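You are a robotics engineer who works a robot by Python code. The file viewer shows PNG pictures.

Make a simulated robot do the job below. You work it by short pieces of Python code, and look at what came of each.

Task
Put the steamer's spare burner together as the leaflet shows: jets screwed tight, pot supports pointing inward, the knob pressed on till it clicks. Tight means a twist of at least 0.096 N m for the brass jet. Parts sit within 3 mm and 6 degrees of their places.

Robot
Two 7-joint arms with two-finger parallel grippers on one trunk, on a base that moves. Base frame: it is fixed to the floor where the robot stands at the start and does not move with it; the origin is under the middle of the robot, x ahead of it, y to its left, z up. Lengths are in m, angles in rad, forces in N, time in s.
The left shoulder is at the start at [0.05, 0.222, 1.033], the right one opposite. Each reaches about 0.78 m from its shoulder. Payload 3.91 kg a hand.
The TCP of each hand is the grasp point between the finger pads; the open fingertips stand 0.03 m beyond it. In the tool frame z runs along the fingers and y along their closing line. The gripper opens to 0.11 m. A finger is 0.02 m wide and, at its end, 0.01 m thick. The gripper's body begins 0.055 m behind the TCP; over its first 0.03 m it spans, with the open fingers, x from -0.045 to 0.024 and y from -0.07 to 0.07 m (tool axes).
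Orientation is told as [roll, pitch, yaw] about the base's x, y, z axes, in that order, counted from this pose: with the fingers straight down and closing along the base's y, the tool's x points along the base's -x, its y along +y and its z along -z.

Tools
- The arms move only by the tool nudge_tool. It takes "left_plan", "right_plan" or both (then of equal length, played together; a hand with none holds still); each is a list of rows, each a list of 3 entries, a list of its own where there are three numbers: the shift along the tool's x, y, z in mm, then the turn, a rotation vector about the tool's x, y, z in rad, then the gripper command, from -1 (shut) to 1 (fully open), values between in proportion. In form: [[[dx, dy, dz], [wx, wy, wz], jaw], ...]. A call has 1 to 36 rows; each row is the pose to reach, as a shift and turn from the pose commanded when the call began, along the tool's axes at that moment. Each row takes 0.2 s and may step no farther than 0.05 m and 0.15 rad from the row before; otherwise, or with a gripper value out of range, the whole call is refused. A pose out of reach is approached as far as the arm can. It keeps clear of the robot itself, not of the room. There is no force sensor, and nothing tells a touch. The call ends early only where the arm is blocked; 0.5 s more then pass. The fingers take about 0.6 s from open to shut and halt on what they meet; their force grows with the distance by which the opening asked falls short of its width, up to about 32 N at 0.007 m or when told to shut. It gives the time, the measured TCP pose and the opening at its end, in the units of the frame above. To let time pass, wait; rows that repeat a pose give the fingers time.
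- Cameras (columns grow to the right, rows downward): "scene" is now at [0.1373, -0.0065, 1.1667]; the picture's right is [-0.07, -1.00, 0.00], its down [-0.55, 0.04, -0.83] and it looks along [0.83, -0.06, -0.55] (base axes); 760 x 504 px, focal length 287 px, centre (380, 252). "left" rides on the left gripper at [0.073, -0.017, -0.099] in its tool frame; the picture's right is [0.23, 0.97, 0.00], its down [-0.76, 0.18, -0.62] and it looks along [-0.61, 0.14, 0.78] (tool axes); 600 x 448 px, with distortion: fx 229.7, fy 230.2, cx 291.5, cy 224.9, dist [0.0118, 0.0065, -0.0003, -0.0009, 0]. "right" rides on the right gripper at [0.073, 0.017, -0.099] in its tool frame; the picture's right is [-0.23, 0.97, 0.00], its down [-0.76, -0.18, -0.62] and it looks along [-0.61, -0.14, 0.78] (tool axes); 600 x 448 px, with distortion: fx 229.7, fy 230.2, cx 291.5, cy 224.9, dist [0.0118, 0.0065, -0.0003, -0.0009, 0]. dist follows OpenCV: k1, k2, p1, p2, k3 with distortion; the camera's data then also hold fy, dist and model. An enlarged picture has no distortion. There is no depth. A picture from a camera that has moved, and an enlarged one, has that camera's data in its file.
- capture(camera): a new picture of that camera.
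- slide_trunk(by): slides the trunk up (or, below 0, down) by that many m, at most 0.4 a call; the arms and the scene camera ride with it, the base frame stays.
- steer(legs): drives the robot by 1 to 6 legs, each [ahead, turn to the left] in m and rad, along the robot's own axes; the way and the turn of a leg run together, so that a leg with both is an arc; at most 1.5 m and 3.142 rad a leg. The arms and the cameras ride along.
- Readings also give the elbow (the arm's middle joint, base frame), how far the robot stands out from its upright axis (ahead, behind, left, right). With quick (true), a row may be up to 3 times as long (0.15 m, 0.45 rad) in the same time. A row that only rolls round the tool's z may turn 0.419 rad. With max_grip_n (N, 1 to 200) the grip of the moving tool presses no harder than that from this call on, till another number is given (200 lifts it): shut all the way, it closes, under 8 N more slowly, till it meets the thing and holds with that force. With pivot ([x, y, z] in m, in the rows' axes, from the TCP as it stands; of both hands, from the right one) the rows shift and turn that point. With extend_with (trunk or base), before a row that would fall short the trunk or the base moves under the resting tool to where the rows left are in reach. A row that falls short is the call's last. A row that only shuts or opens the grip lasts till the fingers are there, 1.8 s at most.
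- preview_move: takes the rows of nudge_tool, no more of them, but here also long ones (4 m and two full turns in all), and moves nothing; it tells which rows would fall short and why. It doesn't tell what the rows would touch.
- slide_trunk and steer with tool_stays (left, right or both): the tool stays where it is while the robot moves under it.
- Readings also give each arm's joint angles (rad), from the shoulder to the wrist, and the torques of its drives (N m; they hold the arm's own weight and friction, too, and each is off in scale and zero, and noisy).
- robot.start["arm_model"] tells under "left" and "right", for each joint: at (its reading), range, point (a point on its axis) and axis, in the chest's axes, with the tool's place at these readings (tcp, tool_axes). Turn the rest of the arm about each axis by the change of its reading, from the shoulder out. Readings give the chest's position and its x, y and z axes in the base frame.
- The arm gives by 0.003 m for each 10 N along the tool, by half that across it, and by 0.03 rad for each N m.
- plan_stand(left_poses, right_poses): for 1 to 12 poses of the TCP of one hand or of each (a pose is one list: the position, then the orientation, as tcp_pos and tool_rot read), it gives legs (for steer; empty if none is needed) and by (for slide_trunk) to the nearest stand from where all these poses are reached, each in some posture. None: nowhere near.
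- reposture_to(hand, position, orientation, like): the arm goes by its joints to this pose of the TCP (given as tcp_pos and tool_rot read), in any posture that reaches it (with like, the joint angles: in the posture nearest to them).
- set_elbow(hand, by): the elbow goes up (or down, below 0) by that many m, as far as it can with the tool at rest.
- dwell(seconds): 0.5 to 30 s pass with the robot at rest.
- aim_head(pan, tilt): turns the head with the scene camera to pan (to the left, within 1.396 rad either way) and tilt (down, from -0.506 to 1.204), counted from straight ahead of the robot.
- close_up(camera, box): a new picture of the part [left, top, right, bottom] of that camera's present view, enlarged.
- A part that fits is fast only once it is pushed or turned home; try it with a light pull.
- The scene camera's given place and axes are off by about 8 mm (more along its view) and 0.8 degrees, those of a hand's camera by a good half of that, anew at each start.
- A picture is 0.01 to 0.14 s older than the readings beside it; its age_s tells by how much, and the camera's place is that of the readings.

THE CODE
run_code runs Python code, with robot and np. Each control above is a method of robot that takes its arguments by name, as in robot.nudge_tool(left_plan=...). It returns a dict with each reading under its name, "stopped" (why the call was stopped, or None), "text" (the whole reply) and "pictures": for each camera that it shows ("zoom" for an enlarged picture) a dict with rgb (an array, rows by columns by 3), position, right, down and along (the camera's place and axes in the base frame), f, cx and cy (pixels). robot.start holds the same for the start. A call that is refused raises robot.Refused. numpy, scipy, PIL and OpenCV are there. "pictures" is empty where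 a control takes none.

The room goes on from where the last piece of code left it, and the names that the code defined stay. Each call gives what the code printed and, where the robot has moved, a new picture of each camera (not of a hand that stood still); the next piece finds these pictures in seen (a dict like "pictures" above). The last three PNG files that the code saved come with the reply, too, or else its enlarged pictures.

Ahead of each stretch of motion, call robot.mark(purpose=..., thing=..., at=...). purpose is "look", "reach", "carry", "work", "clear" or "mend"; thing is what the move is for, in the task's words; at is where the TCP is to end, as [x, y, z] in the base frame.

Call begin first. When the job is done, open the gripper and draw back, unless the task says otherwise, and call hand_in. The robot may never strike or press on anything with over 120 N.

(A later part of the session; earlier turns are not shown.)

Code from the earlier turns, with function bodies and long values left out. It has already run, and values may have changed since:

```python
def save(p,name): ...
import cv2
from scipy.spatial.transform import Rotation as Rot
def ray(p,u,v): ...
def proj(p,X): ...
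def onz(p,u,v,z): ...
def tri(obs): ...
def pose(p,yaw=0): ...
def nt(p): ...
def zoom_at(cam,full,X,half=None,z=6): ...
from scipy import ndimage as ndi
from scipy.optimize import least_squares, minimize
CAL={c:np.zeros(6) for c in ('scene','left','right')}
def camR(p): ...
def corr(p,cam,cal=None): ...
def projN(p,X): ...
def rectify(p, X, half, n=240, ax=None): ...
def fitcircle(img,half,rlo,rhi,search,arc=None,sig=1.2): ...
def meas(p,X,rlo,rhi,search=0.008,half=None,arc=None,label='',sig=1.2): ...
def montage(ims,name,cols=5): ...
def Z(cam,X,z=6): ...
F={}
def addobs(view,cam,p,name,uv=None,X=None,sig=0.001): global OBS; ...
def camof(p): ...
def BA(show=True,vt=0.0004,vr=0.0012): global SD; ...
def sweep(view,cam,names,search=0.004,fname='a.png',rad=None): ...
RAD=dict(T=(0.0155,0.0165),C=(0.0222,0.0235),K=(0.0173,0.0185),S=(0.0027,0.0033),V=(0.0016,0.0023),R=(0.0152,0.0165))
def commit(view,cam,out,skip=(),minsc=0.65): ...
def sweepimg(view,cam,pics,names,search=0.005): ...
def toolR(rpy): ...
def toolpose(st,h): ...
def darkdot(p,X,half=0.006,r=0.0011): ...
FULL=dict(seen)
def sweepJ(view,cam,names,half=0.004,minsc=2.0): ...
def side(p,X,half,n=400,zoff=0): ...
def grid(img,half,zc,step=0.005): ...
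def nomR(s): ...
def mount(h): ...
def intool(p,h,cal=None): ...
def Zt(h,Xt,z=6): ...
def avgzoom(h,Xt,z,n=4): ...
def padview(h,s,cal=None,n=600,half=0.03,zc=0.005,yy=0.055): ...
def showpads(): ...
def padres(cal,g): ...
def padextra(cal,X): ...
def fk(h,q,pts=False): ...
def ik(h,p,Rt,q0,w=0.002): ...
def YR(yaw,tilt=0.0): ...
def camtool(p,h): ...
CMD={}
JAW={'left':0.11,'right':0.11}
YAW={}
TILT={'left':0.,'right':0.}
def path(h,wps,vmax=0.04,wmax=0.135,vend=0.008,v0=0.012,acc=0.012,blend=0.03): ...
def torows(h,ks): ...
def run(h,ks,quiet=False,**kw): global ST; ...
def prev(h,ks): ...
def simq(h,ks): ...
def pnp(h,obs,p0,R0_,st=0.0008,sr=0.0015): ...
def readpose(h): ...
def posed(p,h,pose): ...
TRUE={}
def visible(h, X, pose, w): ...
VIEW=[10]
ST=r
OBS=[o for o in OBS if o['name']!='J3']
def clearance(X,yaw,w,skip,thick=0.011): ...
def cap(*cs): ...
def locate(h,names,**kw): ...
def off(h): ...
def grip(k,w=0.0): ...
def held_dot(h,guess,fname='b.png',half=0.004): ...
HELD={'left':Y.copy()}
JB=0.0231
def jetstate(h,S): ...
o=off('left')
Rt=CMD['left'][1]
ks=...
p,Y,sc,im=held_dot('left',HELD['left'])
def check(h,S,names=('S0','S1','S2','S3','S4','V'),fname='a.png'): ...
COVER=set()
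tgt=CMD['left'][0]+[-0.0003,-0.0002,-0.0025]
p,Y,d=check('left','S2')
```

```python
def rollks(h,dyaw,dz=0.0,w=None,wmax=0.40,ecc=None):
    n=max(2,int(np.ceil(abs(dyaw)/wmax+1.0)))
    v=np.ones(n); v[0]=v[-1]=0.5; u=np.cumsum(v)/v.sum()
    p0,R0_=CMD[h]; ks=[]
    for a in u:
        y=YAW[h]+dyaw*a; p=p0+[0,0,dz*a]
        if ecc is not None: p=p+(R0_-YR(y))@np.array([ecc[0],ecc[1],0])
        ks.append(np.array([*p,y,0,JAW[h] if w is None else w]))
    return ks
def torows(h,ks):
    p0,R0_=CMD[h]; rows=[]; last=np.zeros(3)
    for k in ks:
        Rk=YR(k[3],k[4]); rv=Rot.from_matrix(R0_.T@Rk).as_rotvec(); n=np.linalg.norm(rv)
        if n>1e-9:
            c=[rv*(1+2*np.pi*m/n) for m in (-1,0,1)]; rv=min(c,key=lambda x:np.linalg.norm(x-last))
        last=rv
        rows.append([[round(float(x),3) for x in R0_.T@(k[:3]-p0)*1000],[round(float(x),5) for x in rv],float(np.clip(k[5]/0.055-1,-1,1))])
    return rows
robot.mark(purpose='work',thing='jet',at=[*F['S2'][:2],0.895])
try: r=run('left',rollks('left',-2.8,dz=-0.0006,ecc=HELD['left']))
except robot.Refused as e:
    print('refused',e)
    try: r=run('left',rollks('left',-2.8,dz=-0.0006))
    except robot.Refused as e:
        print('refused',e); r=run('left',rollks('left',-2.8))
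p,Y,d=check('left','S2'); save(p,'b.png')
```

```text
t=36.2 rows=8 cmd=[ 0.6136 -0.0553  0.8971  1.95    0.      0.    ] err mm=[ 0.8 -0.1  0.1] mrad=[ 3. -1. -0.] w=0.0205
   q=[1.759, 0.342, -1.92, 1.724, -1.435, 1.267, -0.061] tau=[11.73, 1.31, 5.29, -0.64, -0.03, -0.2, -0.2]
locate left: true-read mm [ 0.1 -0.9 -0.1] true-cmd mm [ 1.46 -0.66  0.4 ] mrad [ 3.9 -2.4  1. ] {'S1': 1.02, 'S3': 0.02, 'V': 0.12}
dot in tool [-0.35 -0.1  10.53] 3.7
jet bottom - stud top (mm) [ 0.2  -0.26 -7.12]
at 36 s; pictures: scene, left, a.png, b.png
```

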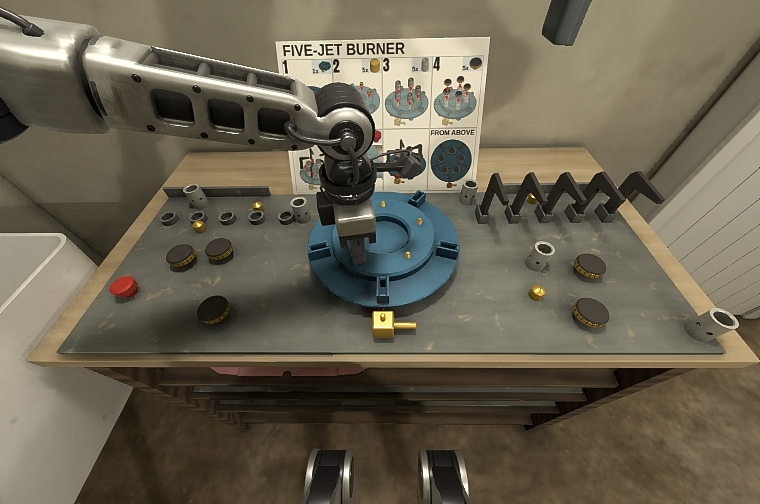

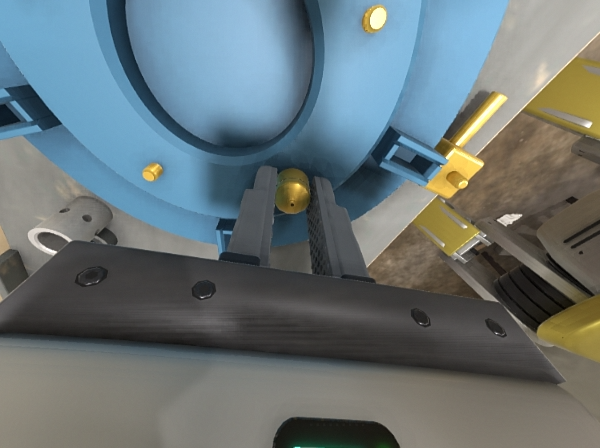

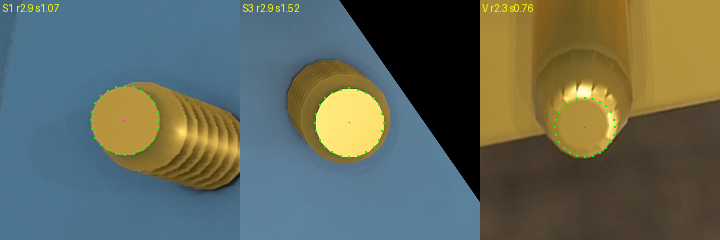

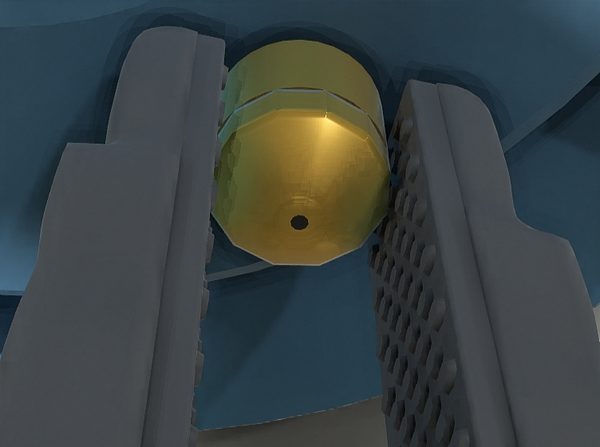

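```python
OBS=[o for o in OBS if o['view']!='v%d'%VIEW[0]]
RAD['V']=(0.0019,0.00205); RAD['S']=(0.00288,0.00305)
p,Y,d=check('left','S2',names=('S0','S1','S3','S4','T2'))
cap('scene'); ps=Z('scene',F['S2']+[0,0,0.0]); save(ps,'b.png')
```

```text
locate left: true-read mm [ 0.1 -0.7  0.9] true-cmd mm [ 1.43 -0.39  1.47] mrad [ 3.8 -1.6  2.7] {'S1': 0.16, 'S3': 0.15}
dot in tool [-0.35 -0.11 10.53] 3.7
jet bottom - stud top (mm) [ 0.14 -0.   -6.05]
at 36 s; pictures: a.png, b.png
```

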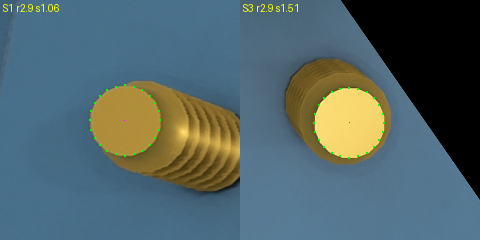

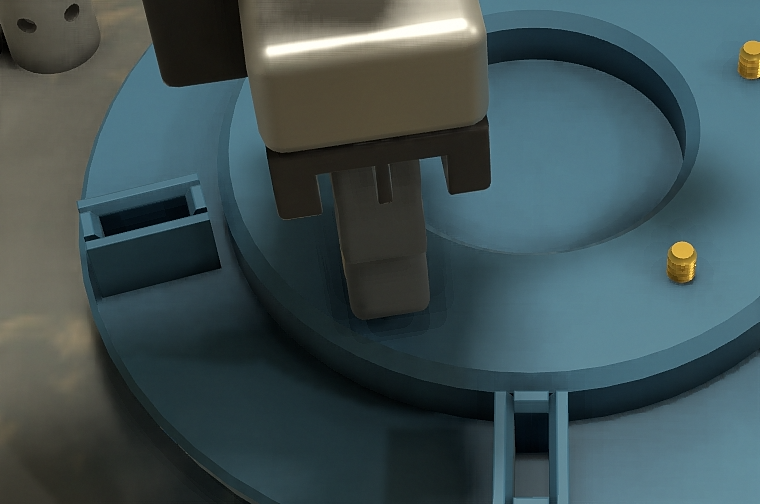

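```python
r=run('left',rollks('left',-2.75,dz=-0.0005,ecc=HELD['left']))
p,Y,d=check('left','S2'); save(p,'b.png'); print([l for l in ST['text'].split('\n') if 'allow' in l])
```

```text
t=38.3 rows=8 cmd=[ 0.6133 -0.0545  0.8966 -0.8     0.      0.    ] err mm=[-0.8 -0.5  1.6] mrad=[-1. -2. -3.] w=0.0205
   q=[1.696, 0.368, -1.833, 1.73, -1.487, 1.339, -2.808] tau=[11.85, 1.95, 4.77, -0.14, 0.01, 0.33, -0.19]
locate left: true-read mm [ 1.   0.8 -0.5] true-cmd mm [ 1.42 -0.07  1.08] mrad [-1.3 -0.2 -0.3] {'S1': 0.04, 'V': 0.05}
dot in tool [-0.35 -0.11 10.53] 3.9
jet bottom - stud top (mm) [ 0.08  0.15 -6.94]
["left joints allow a turn about the tool's z of: [0.175, -6.109]"]
at 38 s; pictures: scene, left, a.png, b.png
```

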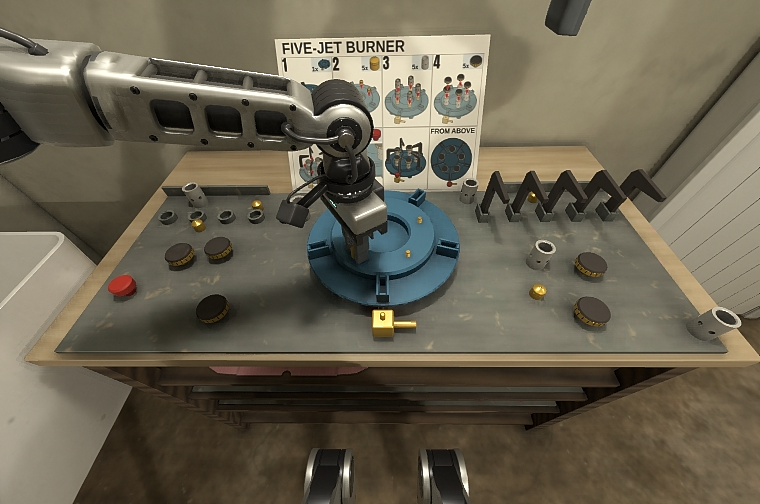

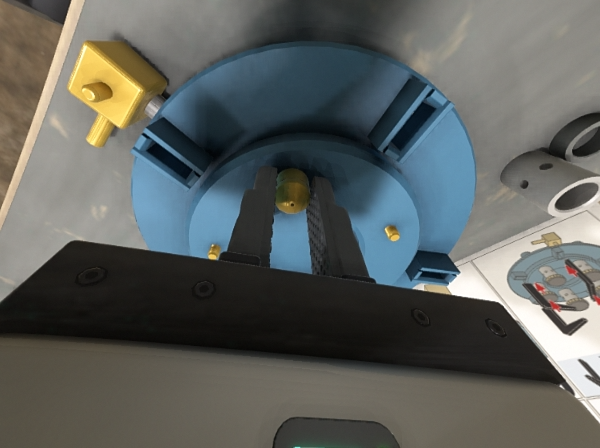

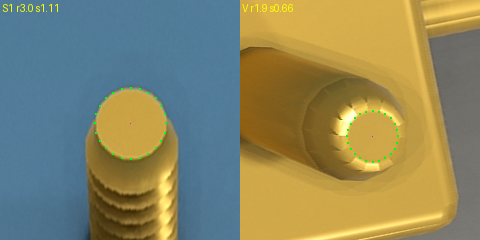

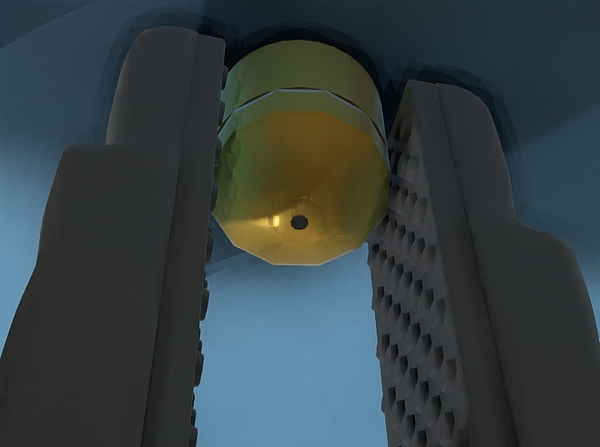

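```python
full=posed(FULL['left'],'left',TRUE['left'])
p=posed(zoom_at('left',full,F['S1']-[0,0,0.005],z=6),'left',TRUE['left'])
d=F['S1']-p['position']; dh=np.array([d[0],d[1],0]); dh/=np.linalg.norm(dh)
ims=[grid(side(p,F['S1']-dh*0.004,0.01,n=500,zoff=-0.005),0.01,F['S1'][2]-0.005,step=0.001)]
cap('scene'); p=Z('scene',F['S3']); d=F['S3']-p['position']; dh=np.array([d[0],d[1],0]); dh/=np.linalg.norm(dh)
ims.append(grid(side(p,F['S3']-dh*0.004,0.01,n=500,zoff=-0.005),0.01,F['S3'][2]-0.005,step=0.001))
montage(ims,'a.png'); print(F['S1'],F['S3'])
```

```text
[ 0.6865 -0.0151  0.8711] [ 0.6307 -0.1357  0.871 ]
at 38 s; pictures: a.png
```

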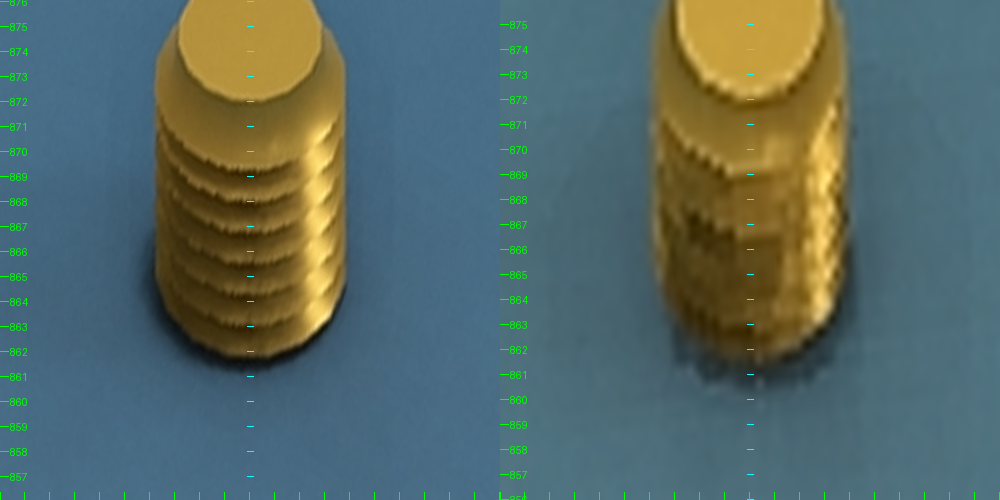

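```python
def phase12(p,Y):
    # phase of the 12-sided shoulder (deg, tool frame), and its drop below the tip
    best=(-1,)
    for dz in (0.0055,0.006,0.0065):
        img=rectify(p,Y+[0,0,dz],0.013,n=390,ax=(np.array([1.,0,0]),np.array([0,1.,0]))); s=390/0.026
        f=np.sqrt(img.astype(np.float32)+5)
        g=np.sqrt(sum(ndi.gaussian_gradient_magnitude(f[...,k],1.3)**2 for k in range(3))).astype(np.float32)
        an=np.radians(np.concatenate([np.arange(115,246,1.),np.arange(-60,61,1.)]))
        for ph in np.arange(0,30,1.):
            a=(an-np.radians(ph)+np.pi/12)%(np.pi/6)-np.pi/12
            for rr in np.arange(0.0098,0.0106,0.0001):
                r_=rr/np.cos(a)*s
                sc=np.sqrt(cv2.remap(g,(194.5+r_*np.cos(an)).astype(np.float32)[None],(194.5+r_*np.sin(an)).astype(np.float32)[None],cv2.INTER_LINEAR)).mean()
                if sc>best[0]: best=(sc,ph,rr,dz)
    return best[1],round(best[2]*1000,1),round(best[3]*1000,1),round(float(best[0]),2)
print(phase12(p0_:=held_dot('left',HELD['left'])[0],HELD['left']))
def stroke(h,S,back,fwd,offxy,up=0.0011,wopen=0.029):
    k0=np.array([*CMD[h][0],YAW[h],0,wopen]); ks=[k0]
    n=int(np.ceil(back/0.41+1)); v=np.ones(n); v[0]=v[-1]=0.5; u=np.cumsum(v)/v.sum()
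    pe=np.array([*(F[S][:2]-offxy),k0[2]+up])
    for a in u: ks.append(np.array([*(k0[:3]+(pe-k0[:3])*a),k0[3]+back*a,0,wopen]))
    ks.append(grip(ks[-1])); k1=ks[-1]
    n=int(np.ceil(fwd/0.41+1)); v=np.ones(n); v[0]=v[-1]=0.5; u=np.cumsum(v)/v.sum()
    for a in u: ks.append(np.array([k1[0],k1[1],k1[2]-a*fwd/(2*np.pi)*0.00125,k1[3]-fwd*a,0,0]))
    return ks
ks=stroke('left','S2',5.7,5.76,np.array([0.0012,-0.0002])); print(len(ks))
r=run('left',ks)
def check(h,S,names=('S0','S1','S2','S3','S4','V'),fname='a.png',extra=()):
    locate(h,[n for n in names if n!=S and n not in COVER]+list(extra),hide=(0.0105,0.01,0.034),fname=fname)
    p1,R1=TRUE[h]; c=intool(FULL[h],h)['position']
    g=R1.T@(np.array([*F[S][:2],p1[2]-HELD[h][2]])-p1)
    p,Y,sc,im=held_dot(h,g)
    # the tip lies on the stud's axis: its height follows from the ray
    o=p1+R1@c; d=R1@(Y-c); tt=((F[S][:2]-o[:2])@d[:2])/(d[:2]@d[:2]); X=o+tt*d
    HELD[h]=R1.T@(X-p1); ph=phase12(p,HELD[h])
    print('tip in tool',np.round(HELD[h]*1000,2),'sc',round(sc,1),'side miss',round(np.linalg.norm((X-F[S])[:2])*1000,2),'bottom-studtop',round((X[2]-JB-F[S][2])*1000,2),'phase',ph,'world phase',round((np.degrees(YAW[h])-ph[0])%30,1))
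    return p,X
p,X=check('left','S2'); save(p,'b.png')
```

```text
(np.float64(18.0), np.float64(10.3), 6.5, 0.73)
33
t=46.5 rows=33 cmd=[ 0.6136 -0.0549  0.8965 -0.86    0.      0.    ] err mm=[ 0.4  1.1 -0.4] mrad=[ 1.  2. -3.] w=0.0206
   q=[1.681, 0.367, -1.826, 1.724, -1.499, 1.344, -2.868] tau=[12.79, 0.87, 6.11, -0.25, 0.02, 0.11, -0.17]
locate left: true-read mm [0.5 0.8 0.4] true-cmd mm [ 1.01  1.39 -0.41] mrad [ 0.8  1.  -2.3] {'S1': 0.02, 'V': 3.13}
tip in tool [-1.09  0.15 12.19] sc 3.8 side miss 1.07 bottom-studtop -10.13 phase (np.float64(14.0), np.float64(10.4), 6.5, 0.75) world phase 26.7
at 46 s; pictures: scene, left, a.png, b.png
```

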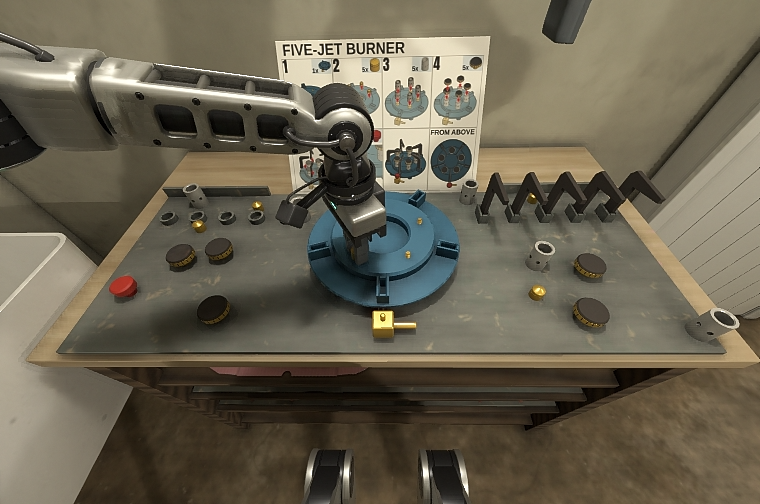

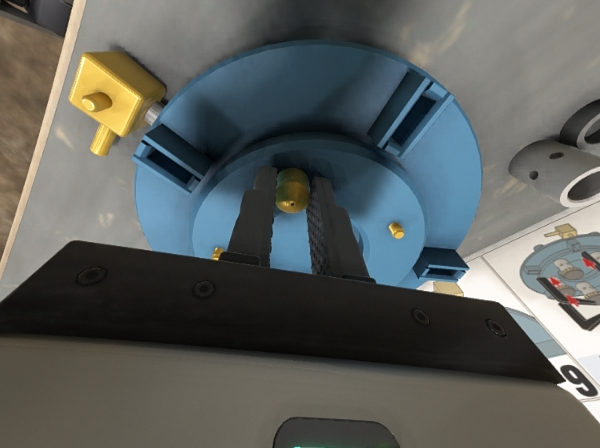

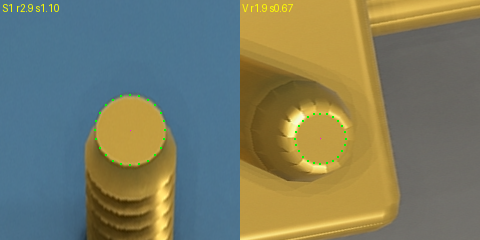

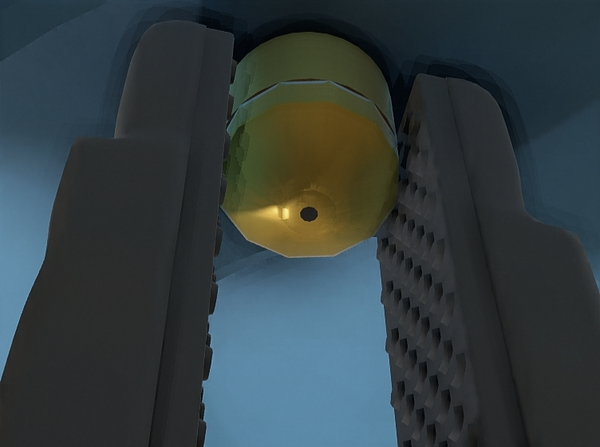

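```python
OBS=[o for o in OBS if o['view']!='v%d'%VIEW[0]]
cap('scene')
oS=sweep('t','scene',['T3','T4','CA','CB','S0','S3','S4','V'],search=0.006,fname='a.png')
```

```text
T3 [0.1 0. ] 15.94 0.95 | T4 [0. 0.] 15.95 1.3 | CA [-0.1  0. ] 23.01 1.03 | CB [-0.1 -0. ] 23.02 0.94 | S0 [-5.9 -1.8] 3.05 0.37 | S3 [-0.   0.1] 2.97 1.12 | S4 [-0.   0.1] 2.99 1.03 | V [-0.   0.1] 2.01 1.19 |
at 46 s; pictures: a.png
```

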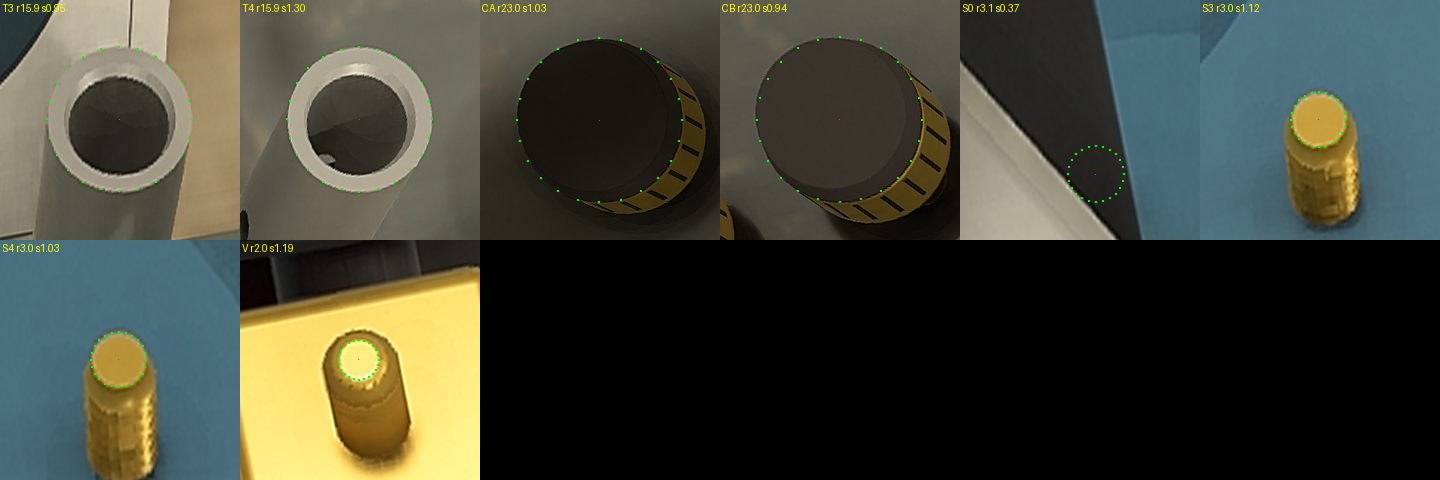

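```python
def pnp(h,obs,p0,R0_,st=0.0008,sr=0.0015):
    t,M=mount(h); tc=t+M@CAL[h][:3]; Mc=M@Rot.from_rotvec(CAL[h][3:]).as_matrix()
    def f(x,c2,raw_=False):
        Rt=Rot.from_rotvec(x[3:]).as_matrix()@R0_; c=p0+x[:3]+Rt@tc; out=[];mm=[]
        for d,X,sg in obs:
            q=(Rt@Mc).T@(X-c); L_=np.linalg.norm(q); e=np.cross(q/L_,d); mm.append(round(float(np.linalg.norm(e)*L_*1000),2))
            e=e/np.hypot(sg,0.00008/L_); n_=np.linalg.norm(e); out.append(e*np.sqrt(np.log1p(n_*n_/c2)*c2/(n_*n_+1e-12)))
        if raw_: return mm
        return np.concatenate(out+[x[:3]/st,x[3:]/sr])
    x=np.zeros(6)
    for c2 in (1000,100,16): x=least_squares(f,x,x_scale=1e-3,args=(c2,)).x
    return p0+x[:3],Rot.from_rotvec(x[3:]).as_matrix()@R0_,f(x,0,True)
p,X=check('left','S2')
```

```text
code42:8: RuntimeWarning: divide by zero encountered in scalar divide
  e=e/np.hypot(sg,0.00008/L_); n_=np.linalg.norm(e); out.append(e*np.sqrt(np.log1p(n_*n_/c2)*c2/(n_*n_+1e-12)))
code42:8: RuntimeWarning: invalid value encountered in scalar multiply
  e=e/np.hypot(sg,0.00008/L_); n_=np.linalg.norm(e); out.append(e*np.sqrt(np.log1p(n_*n_/c2)*c2/(n_*n_+1e-12)))
locate left: true-read mm [0.6 0.7 0.5] true-cmd mm [ 1.16  1.26 -0.38] mrad [ 0.2  1.7 -0.6] {'S1': 0.06, 'V': 2.72}
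tip in tool [-0.89  0.09 11.87] sc 4.1 side miss 1.04 bottom-studtop -9.79 phase (np.float64(15.0), np.float64(10.4), 6.5, 0.76) world phase 25.7
at 46 s; pictures: a.png
```

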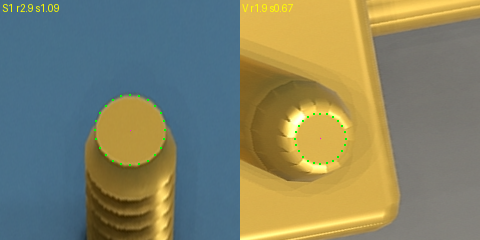

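```python
_pnp=pnp
def pnp(h,obs,p0,R0_,st=0.0008,sr=0.0015):
    t,M=mount(h); tc=t+M@CAL[h][:3]; Mc=M@Rot.from_rotvec(CAL[h][3:]).as_matrix()
    srv=np.array([sr,sr,PNPYAW[0] if len(obs)>1 else sr])
    def f(x,c2,raw_=False):
        Rt=Rot.from_rotvec(x[3:]).as_matrix()@R0_; c=p0+x[:3]+Rt@tc; out=[];mm=[]
        for d,X,sg in obs:
            q=(Rt@Mc).T@(X-c); L_=np.linalg.norm(q); e=np.cross(q/L_,d); mm.append(round(float(np.linalg.norm(e)*L_*1000),2))
            e=e/np.hypot(sg,0.00008/L_); n_=np.linalg.norm(e); out.append(e*np.sqrt(np.log1p(n_*n_/c2)*c2/(n_*n_+1e-12)))
        if raw_: return mm
        return np.concatenate(out+[x[:3]/st,x[3:]/srv])
    x=np.zeros(6)
    for c2 in (1000,100,16): x=least_squares(f,x,x_scale=1e-3,args=(c2,)).x
    return p0+x[:3],Rot.from_rotvec(x[3:]).as_matrix()@R0_,f(x,1,True)
PNPYAW=[0.015]
OBS=[o for o in OBS if o['view'] in ('v0','v1','v2','v3') or int(o['view'][1:])<=18]
print(sorted({o['view'] for o in OBS}))
_l2=locate
def locate(h,names,**kw):
    kw.setdefault('keep',False); return _l2(h,names,**kw)
p,X=check('left','S2',extra=['T2'])
print(FULL['left']['age_s'])
```

```text
['v0', 'v1', 'v13', 'v14', 'v15', 'v16', 'v17', 'v18', 'v2', 'v3']
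locate left: true-read mm [ 0.6 -0.4  0.9] true-cmd mm [1.15 0.11 0.09] mrad [ 0.7  0.9 15.8] {'S1': 0.01, 'V': 0.02}
tip in tool [-0.25 -0.06 10.89] sc 4.2 side miss 0.1 bottom-studtop -8.34 phase (np.float64(15.0), np.float64(10.1), 6.0, 0.81) world phase 25.7
0.115
at 46 s; pictures: a.png
```

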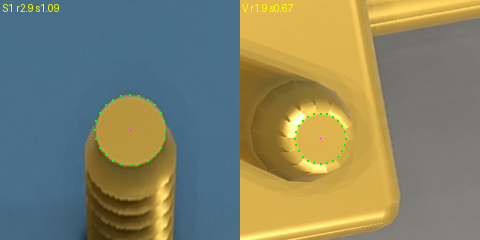

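```python
r=run('left',stroke('left','S2',5.76,5.76,np.array([0.0012,-0.0001]),up=0.0))
p,X=check('left','S2'); save(p,'b.png')
```

```text
t=55.1 rows=34 cmd=[ 0.6136 -0.055   0.8954 -0.86    0.      0.    ] err mm=[-0.3  0.5  0.5] mrad=[-4.  2. -1.] w=0.0206
   q=[1.684, 0.37, -1.822, 1.728, -1.494, 1.346, -2.869] tau=[12.56, 1.02, 6.26, -0.17, 0.2, -0.09, -0.15]
locate left: true-read mm [ 0.2  0.3 -0.3] true-cmd mm [1.1  0.52 0.28] mrad [-3.7  2.   8.3] {'S1': 0.0, 'V': 0.01}
tip in tool [-0.47 -0.1  10.97] sc 4.2 side miss 0.19 bottom-studtop -9.37 phase (np.float64(16.0), np.float64(10.1), 6.0, 0.77) world phase 24.7
at 55 s; pictures: scene, a.png, b.png
```

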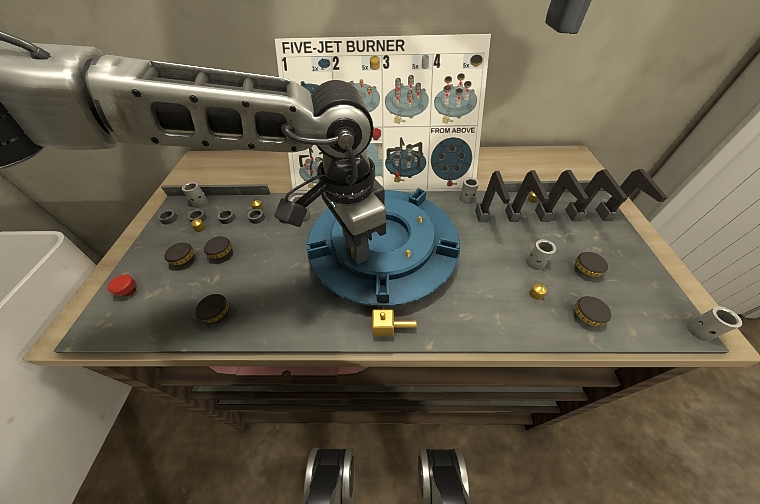

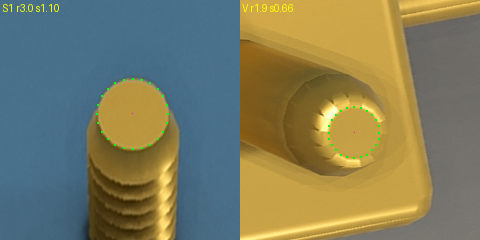

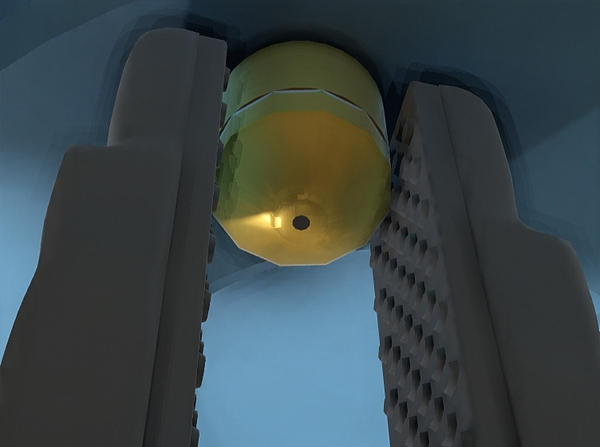

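```python
r=run('left',stroke('left','S2',5.76,3.9,np.array([0.0012,0.0001]),up=0.0))
p,X=check('left','S2'); save(p,'b.png')
```

```text
t=62.3 rows=29 cmd=[ 0.6136 -0.0552  0.8946  1.      0.      0.    ] err mm=[-0.5  0.6 -0.4] mrad=[1. 7. 5.] w=0.0204
   q=[1.726, 0.351, -1.881, 1.717, -1.454, 1.3, -1.009] tau=[13.51, 0.51, 6.62, -1.28, -0.37, -0.5, -0.23]
locate left: true-read mm [ 1.8 -0.3  0.6] true-cmd mm [2.12 0.17 0.42] mrad [-0.3  5.9  5.1] {'S3': 0.02}
tip in tool [ 0.32 -0.07  9.29] sc 3.9 side miss 0.79 bottom-studtop -8.32 phase (np.float64(15.0), np.float64(10.1), 6.0, 1.05) world phase 12.3
at 62 s; pictures: scene, left, a.png, b.png
```

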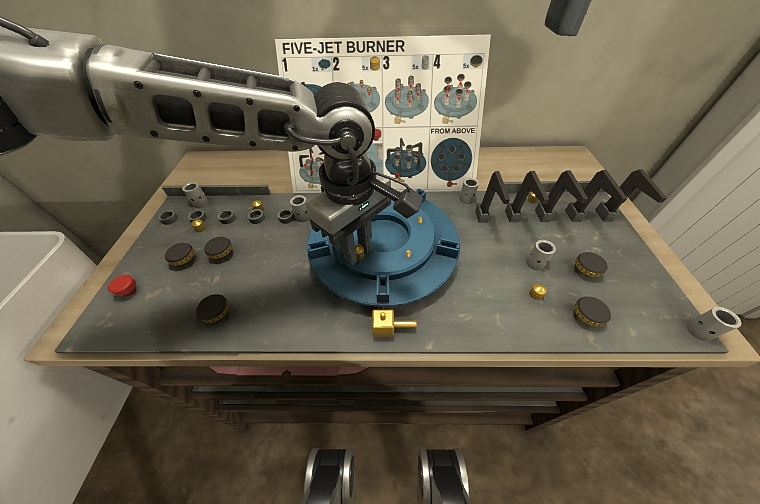

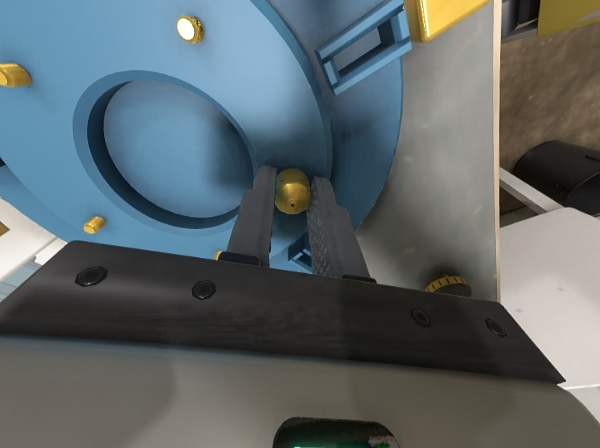

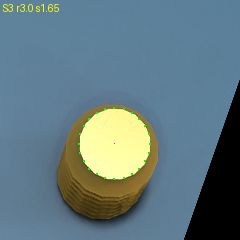

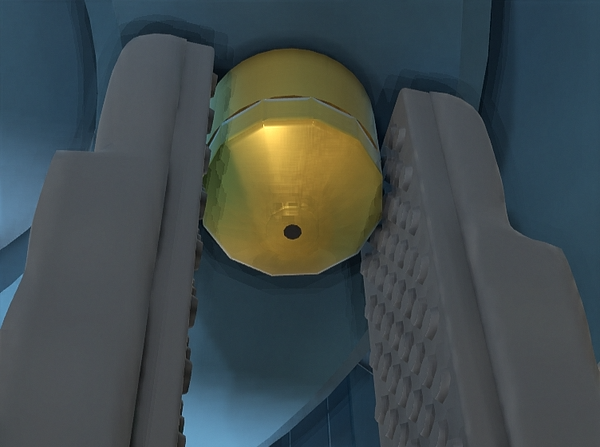

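```python
def visible(h,X,pose,w):
    full=posed(FULL[h],h,pose); u,v=proj(full,X)
    if not(10<u<590 and 10<v<440) or (X-full['position'])@full['along']<0.02: return False
    Xt=pose[1].T@(X-pose[0]); c=intool(FULL[h],h)['position']
    P=c+(Xt-c)*np.linspace(0.05,0.98,200)[:,None]
    body=(P[:,0]<0.0245)&(P[:,0]>-0.047)&(abs(P[:,1])<0.075)&(P[:,2]<-0.0545)
    fing=(abs(P[:,0])<0.012)&(abs(P[:,1])<w/2+0.015)&(abs(P[:,1])>w/2-0.002)&(P[:,2]<0.032)
    return not(body.any() or fing.any())
p,X=check('left','S2')
cap('scene'); ps=Z('scene',F['S2']+[0,0,0.005]); 
ims=[grid(side(ps,F['S2'],0.025,n=600,zoff=0.0),0.025,F['S2'][2],step=0.002)]
montage(ims,'b.png')
```

```text
locate left: true-read mm [ 0.8 -0.6  0.2] true-cmd mm [ 1.18 -0.08  0.09] mrad [-0.2  6.  18.4] {'S0': 0.0, 'S3': 0.01}
tip in tool [-0.19  0.06 10.07] sc 3.8 side miss 0.04 bottom-studtop -9.43 phase (np.float64(15.0), np.float64(10.1), 6.0, 1.01) world phase 12.3
at 62 s; pictures: a.png, b.png
```

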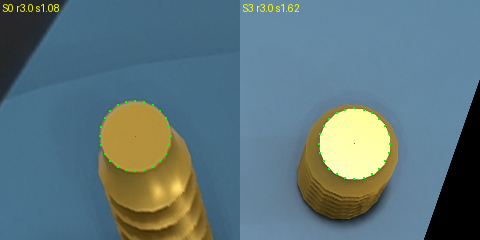

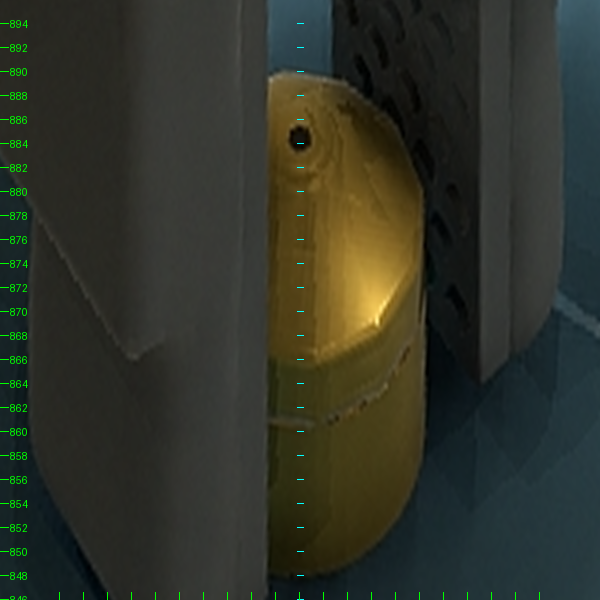

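```python
r=run('left',rollks('left',-0.78,wmax=0.26,ecc=HELD['left']))
p,X=check('left','S2'); save(p,'b.png')
```

```text
t=63.4 rows=4 cmd=[ 0.6135 -0.0551  0.8946  0.22    0.      0.    ] err mm=[ 1.4  1.  -0.5] mrad=[-0. -4.  6.] w=0.0204
   q=[1.705, 0.36, -1.861, 1.723, -1.484, 1.311, -1.778] tau=[13.13, 0.25, 6.19, -0.72, 0.23, 0.01, -0.32]
locate left: true-read mm [ 0.1 -0.3  0.2] true-cmd mm [2.15 0.34 0.28] mrad [ 0.7 -3.5  5.5] {'S3': 0.0}
tip in tool [ 0.94 -0.07  9.98] sc 3.8 side miss 0.07 bottom-studtop -9.16 phase (np.float64(29.0), np.float64(10.3), 6.5, 0.93) world phase 13.6
at 63 s; pictures: scene, left, a.png, b.png
```

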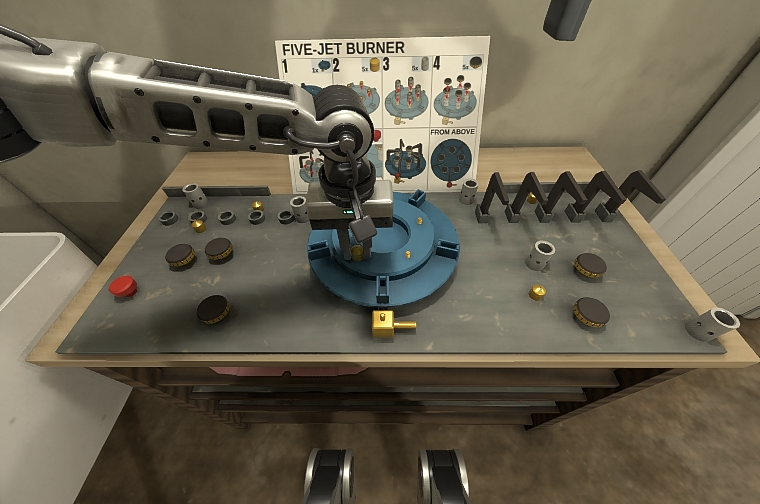

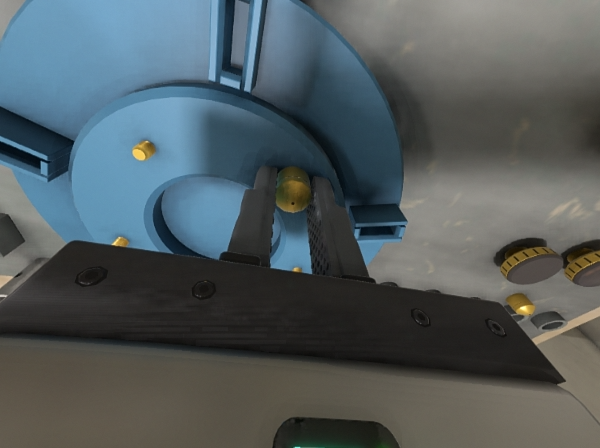

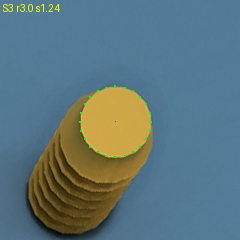

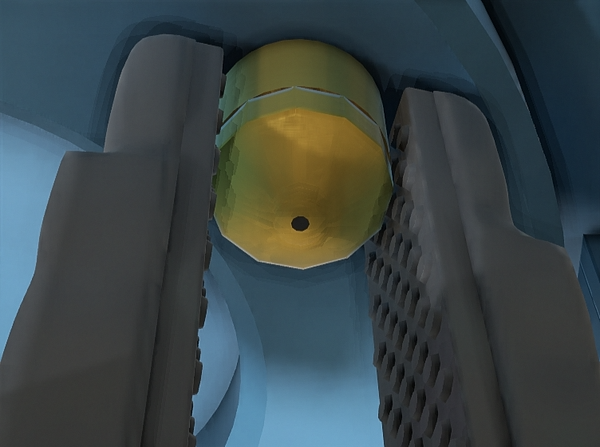

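```python
ks=rollks('left',-0.65,wmax=0.22)
r=run('left',ks,max_grip_n=26)
p,X=check('left','S2'); save(p,'b.png')
cap('scene'); oS=sweep('t','scene',['T4','S3','S4','V'],search=0.004,fname='x.png')
```

```text
t=64.8 rows=4 cmd=[ 0.6135 -0.0551  0.8946 -0.43    0.      0.    ] err mm=[ 1.1  0.5 -0.5] mrad=[-1. -3.  5.] w=0.0199
   q=[1.682, 0.365, -1.833, 1.724, -1.501, 1.335, -2.426] tau=[12.36, -0.37, 6.08, 0.52, 0.7, 0.01, -0.28]
locate left: true-read mm [ 0.4 -0.6  0.8] true-cmd mm [ 1.75 -0.17  0.18] mrad [-0.6 -2.5  6.7] {'S3': 0.01}
tip in tool [ 0.5   0.03 10.26] sc 3.9 side miss 0.05 bottom-studtop -9.54 phase (np.float64(22.0), np.float64(10.3), 6.5, 0.84) world phase 13.4
T4 [ 0.  -0.1] 15.95 1.3 | S3 [-0.1 -0. ] 2.98 1.11 | S4 [-0. -0.] 2.99 0.96 | V [-0.1 -0. ] 2.0 1.13 |
at 65 s; pictures: scene, left, a.png, b.png, x.png
```

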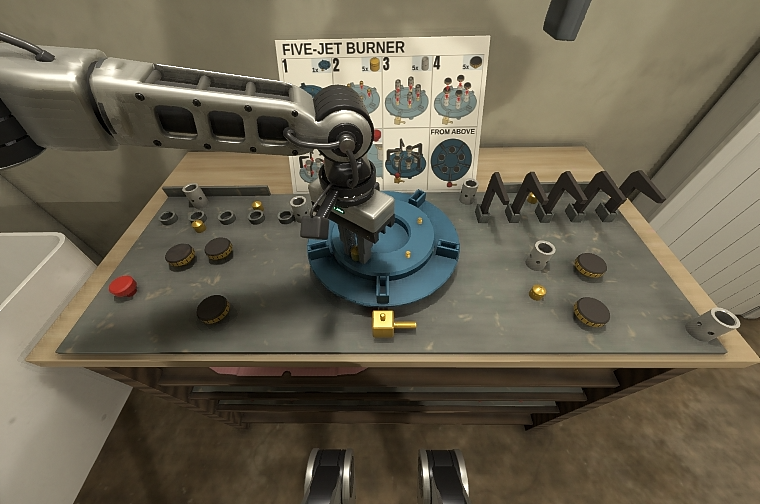

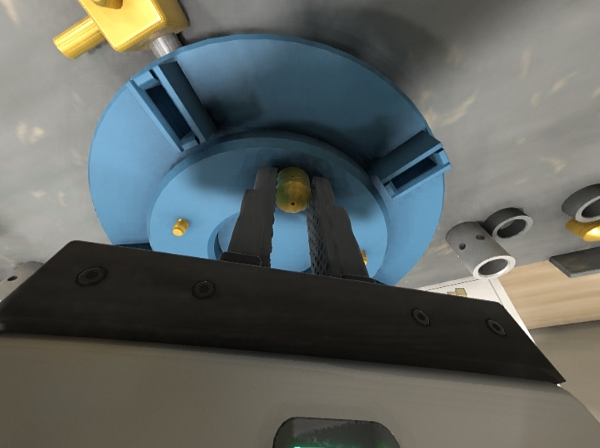

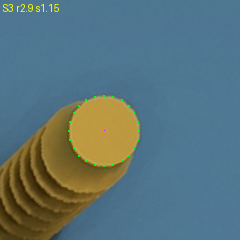

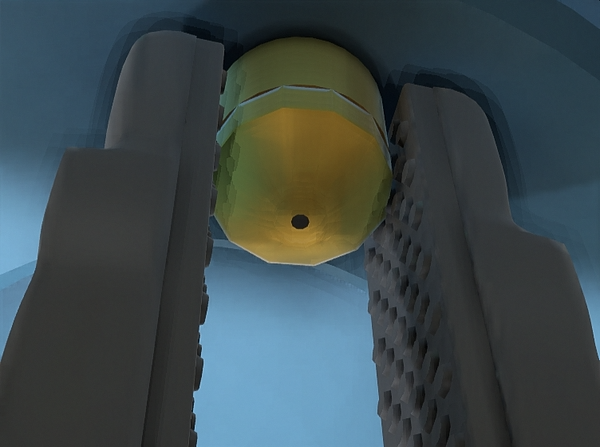

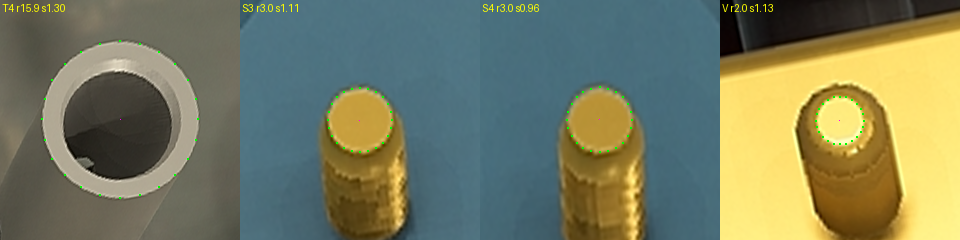

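```python
ZSEAT=0.8845
def installed(S):
    COVER.add(S); F['J'+S]=np.array([*F[S][:2],ZSEAT])
def land(skip=()): return [('J'+s if s in COVER else s) for s in ('S0','S1','S2','S3','S4') if s not in skip]+['V']
installed('S2'); del F['J3']
TYP={'left':np.array([0.0011,-0.0002,-0.0002]),'right':np.zeros(3)}
def release(h,w,up,thing):
    p0=CMD[h][0]; robot.mark(purpose='clear',thing=thing,at=list(p0+[0,0,up]))
    k0=np.array([*p0,YAW[h],TILT[h],w]); JAW[h]=w
    return run(h,[k0]+path(h,[dict(p=p0+[0,0,up],v=0.02)],vend=0.012,v0=0.008),quiet=True)
release('left',0.033,0.03,'jet')
X=F['J1']; robot.mark(purpose='reach',thing='jet',at=[*X[:2],0.8425])
print(clearance(X,3.8,0.033,['J1']))
p0=CMD['left'][0]
ks=path('left',[dict(p=p0+[0,0.02,0.025],yaw=YAW['left']+0.3,b=0.03),dict(p=[*X[:2],0.935],yaw=3.7,b=0.04),dict(p=[*X[:2],0.873]-TYP['left'],yaw=3.8,v=0.025)],wmax=0.145,vend=0.003)
r=run('left',ks)
locate('left',['J1','J2','R1','R2','R3','R5','T1'][:5]+['T1'])
```

```text
(np.float64(10.5), 'R5')
t=73.2 rows=33 cmd=[0.663  0.2982 0.8732 3.8    0.     0.033 ] err mm=[ 0.8 -0.2 -1.2] mrad=[-5.  1.  3.] w=0.033
   q=[1.716, 0.82, -2.073, 1.136, -1.302, 1.258, 0.709] tau=[13.63, -0.95, 5.14, -1.69, 0.1, -0.22, -0.17]
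locate left: true-read mm [ 1.3 -0.8  0.9] true-cmd mm [ 2.4  -1.15 -0.06] mrad [-3.3  1.8  1. ] {'J1': 0.11, 'J2': 0.06, 'R1': 0.11, 'R2': 0.08, 'R3': 0.04}
at 73 s; pictures: scene, left, a.png
```

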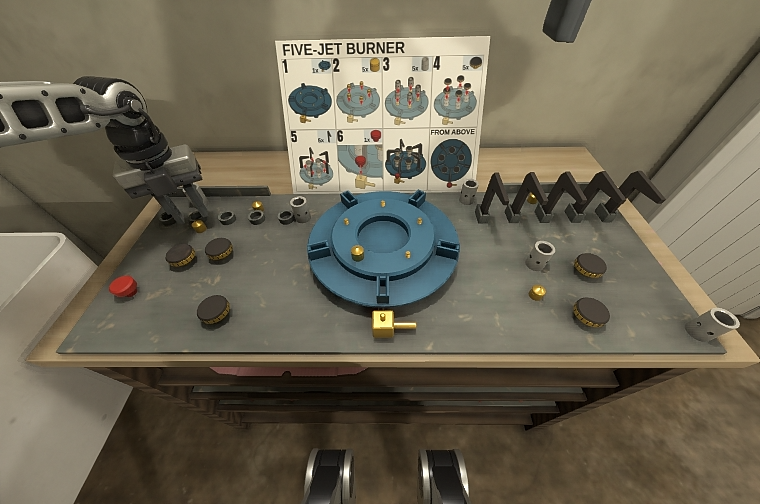

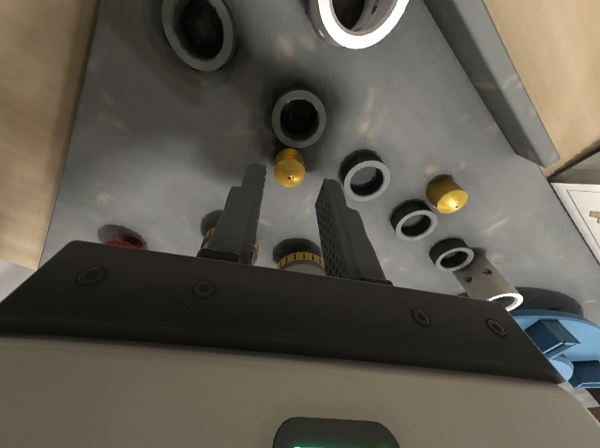

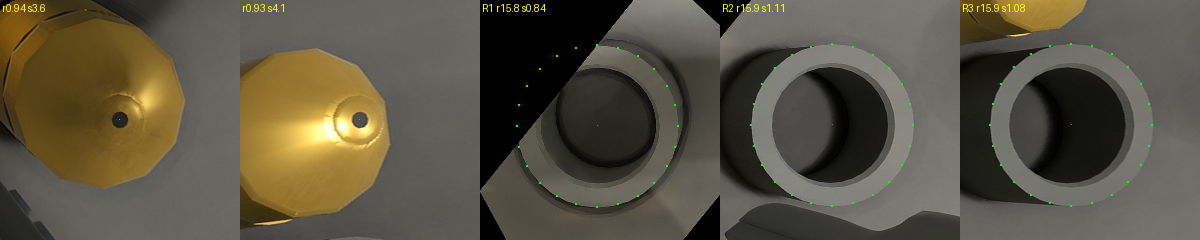

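```python
def offmix(h,a=0.4): return a*off(h)+(1-a)*TYP[h]
def descend_grip(h,X,z,force,w=None):
    tgt=np.array([X[0],X[1],z])-offmix(h); p0=CMD[h][0]
    ks=path(h,[dict(p=[tgt[0],tgt[1],max(p0[2]-0.010,tgt[2]+0.005)],b=0.005,v=0.014),dict(p=tgt,v=0.012)],vend=0.003)
    return run(h,ks+[grip(ks[-1])],max_grip_n=force)
def held_jet(h,name,marks):
    locate(h,marks,hide=(0.0105,0.01,0.034))
    Xt=TRUE[h][1].T@(F[name]-TRUE[h][0]); p,Y,sc,im=held_dot(h,Xt); HELD[h]=Y.copy()
    print('expected',np.round(Xt*1000,2),'tip in tool',np.round(Y*1000,2),round(sc,1)); assert sc>2 and np.linalg.norm(Y[:2])<0.002
    del F[name]; return p
def yaw_for(h,X,z,q7,y0):
    q,e=simq(h,path(h,[dict(p=[X[0],X[1],z],yaw=y0)])); return y0+(q7-q[6])*(1 if h=='left' else -1)
def carry_jet(h,S,yaw,via=None):
    robot.mark(purpose='carry',thing='jet',at=[*F[S][:2],0.898])
    p0=CMD[h][0]; end=F[S]+[0,0,0.007]-YR(yaw)@(HELD[h]+[0,0,JB])-TYP[h]
    w=[dict(p=[p0[0],p0[1],0.935],b=0.04)] if via is None else via
    ks=path(h,w+[dict(p=[end[0],end[1],0.94],yaw=yaw,b=0.02),dict(p=end,v=0.015)],vend=0.003,wmax=0.145)
    run(h,ks)
    locate(h,land([S]),hide=(0.0105,0.01,0.034))
    p,Y,sc,im=held_dot(h,HELD[h]); print('tip in tool',np.round(Y*1000,2),round(sc,1)); HELD[h]=Y.copy(); jetstate(h,S); return p
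descend_grip('left',F['J1'],0.8425,26)
held_jet('left','J1',['J2','R1','R2','R3'])
y=yaw_for('left',F['S0'],0.91,2.78,4.5); print('yaw',y)
p=carry_jet('left','S0',y); save(p,'b.png')
```

```text
t=74.8 rows=4 cmd=[0.6625 0.2986 0.8426 3.8    0.     0.    ] err mm=[-1.6  0.8 -1. ] mrad=[-3.  3.  3.] w=0.0202
   q=[1.649, 0.808, -2.073, 1.112, -1.309, 1.199, 0.7] tau=[13.76, -0.15, 5.09, -1.51, 0.15, -0.13, -0.16]
locate left: true-read mm [ 1.9 -1.3  0.3] true-cmd mm [ 1.22 -0.16 -0.31] mrad [-1.7  1.2 -0.7] {'J2': 0.05, 'R1': 0.04, 'R2': 0.12, 'R3': 0.03}
expected [ 0.08  0.57 10.09] tip in tool [ 0.06  0.04 10.09] 4.1
yaw 5.2562021179427365
t=78.3 rows=15 cmd=[ 0.7457 -0.0708  0.9115  5.2562  0.      0.    ] err mm=[ 2.5  0.2 -0.9] mrad=[-0.  2.  5.] w=0.0202
   q=[1.766, -0.038, -2.096, 0.913, -1.072, 1.293, 2.745] tau=[15.82, 1.75, 3.81, -2.87, 0.24, -0.15, -0.13]
locate left: true-read mm [-1.  -1.   0.7] true-cmd mm [ 1.65 -1.    0.33] mrad [-0.5  2.5 -3.4] {'S3': 0.0, 'S4': 0.02}
tip in tool [ 0.11  0.03 10.09] 4.1
jet bottom - stud top (mm) [ 0.45 -0.78  7.53]
at 78 s; pictures: scene, left, a.png, b.png
```

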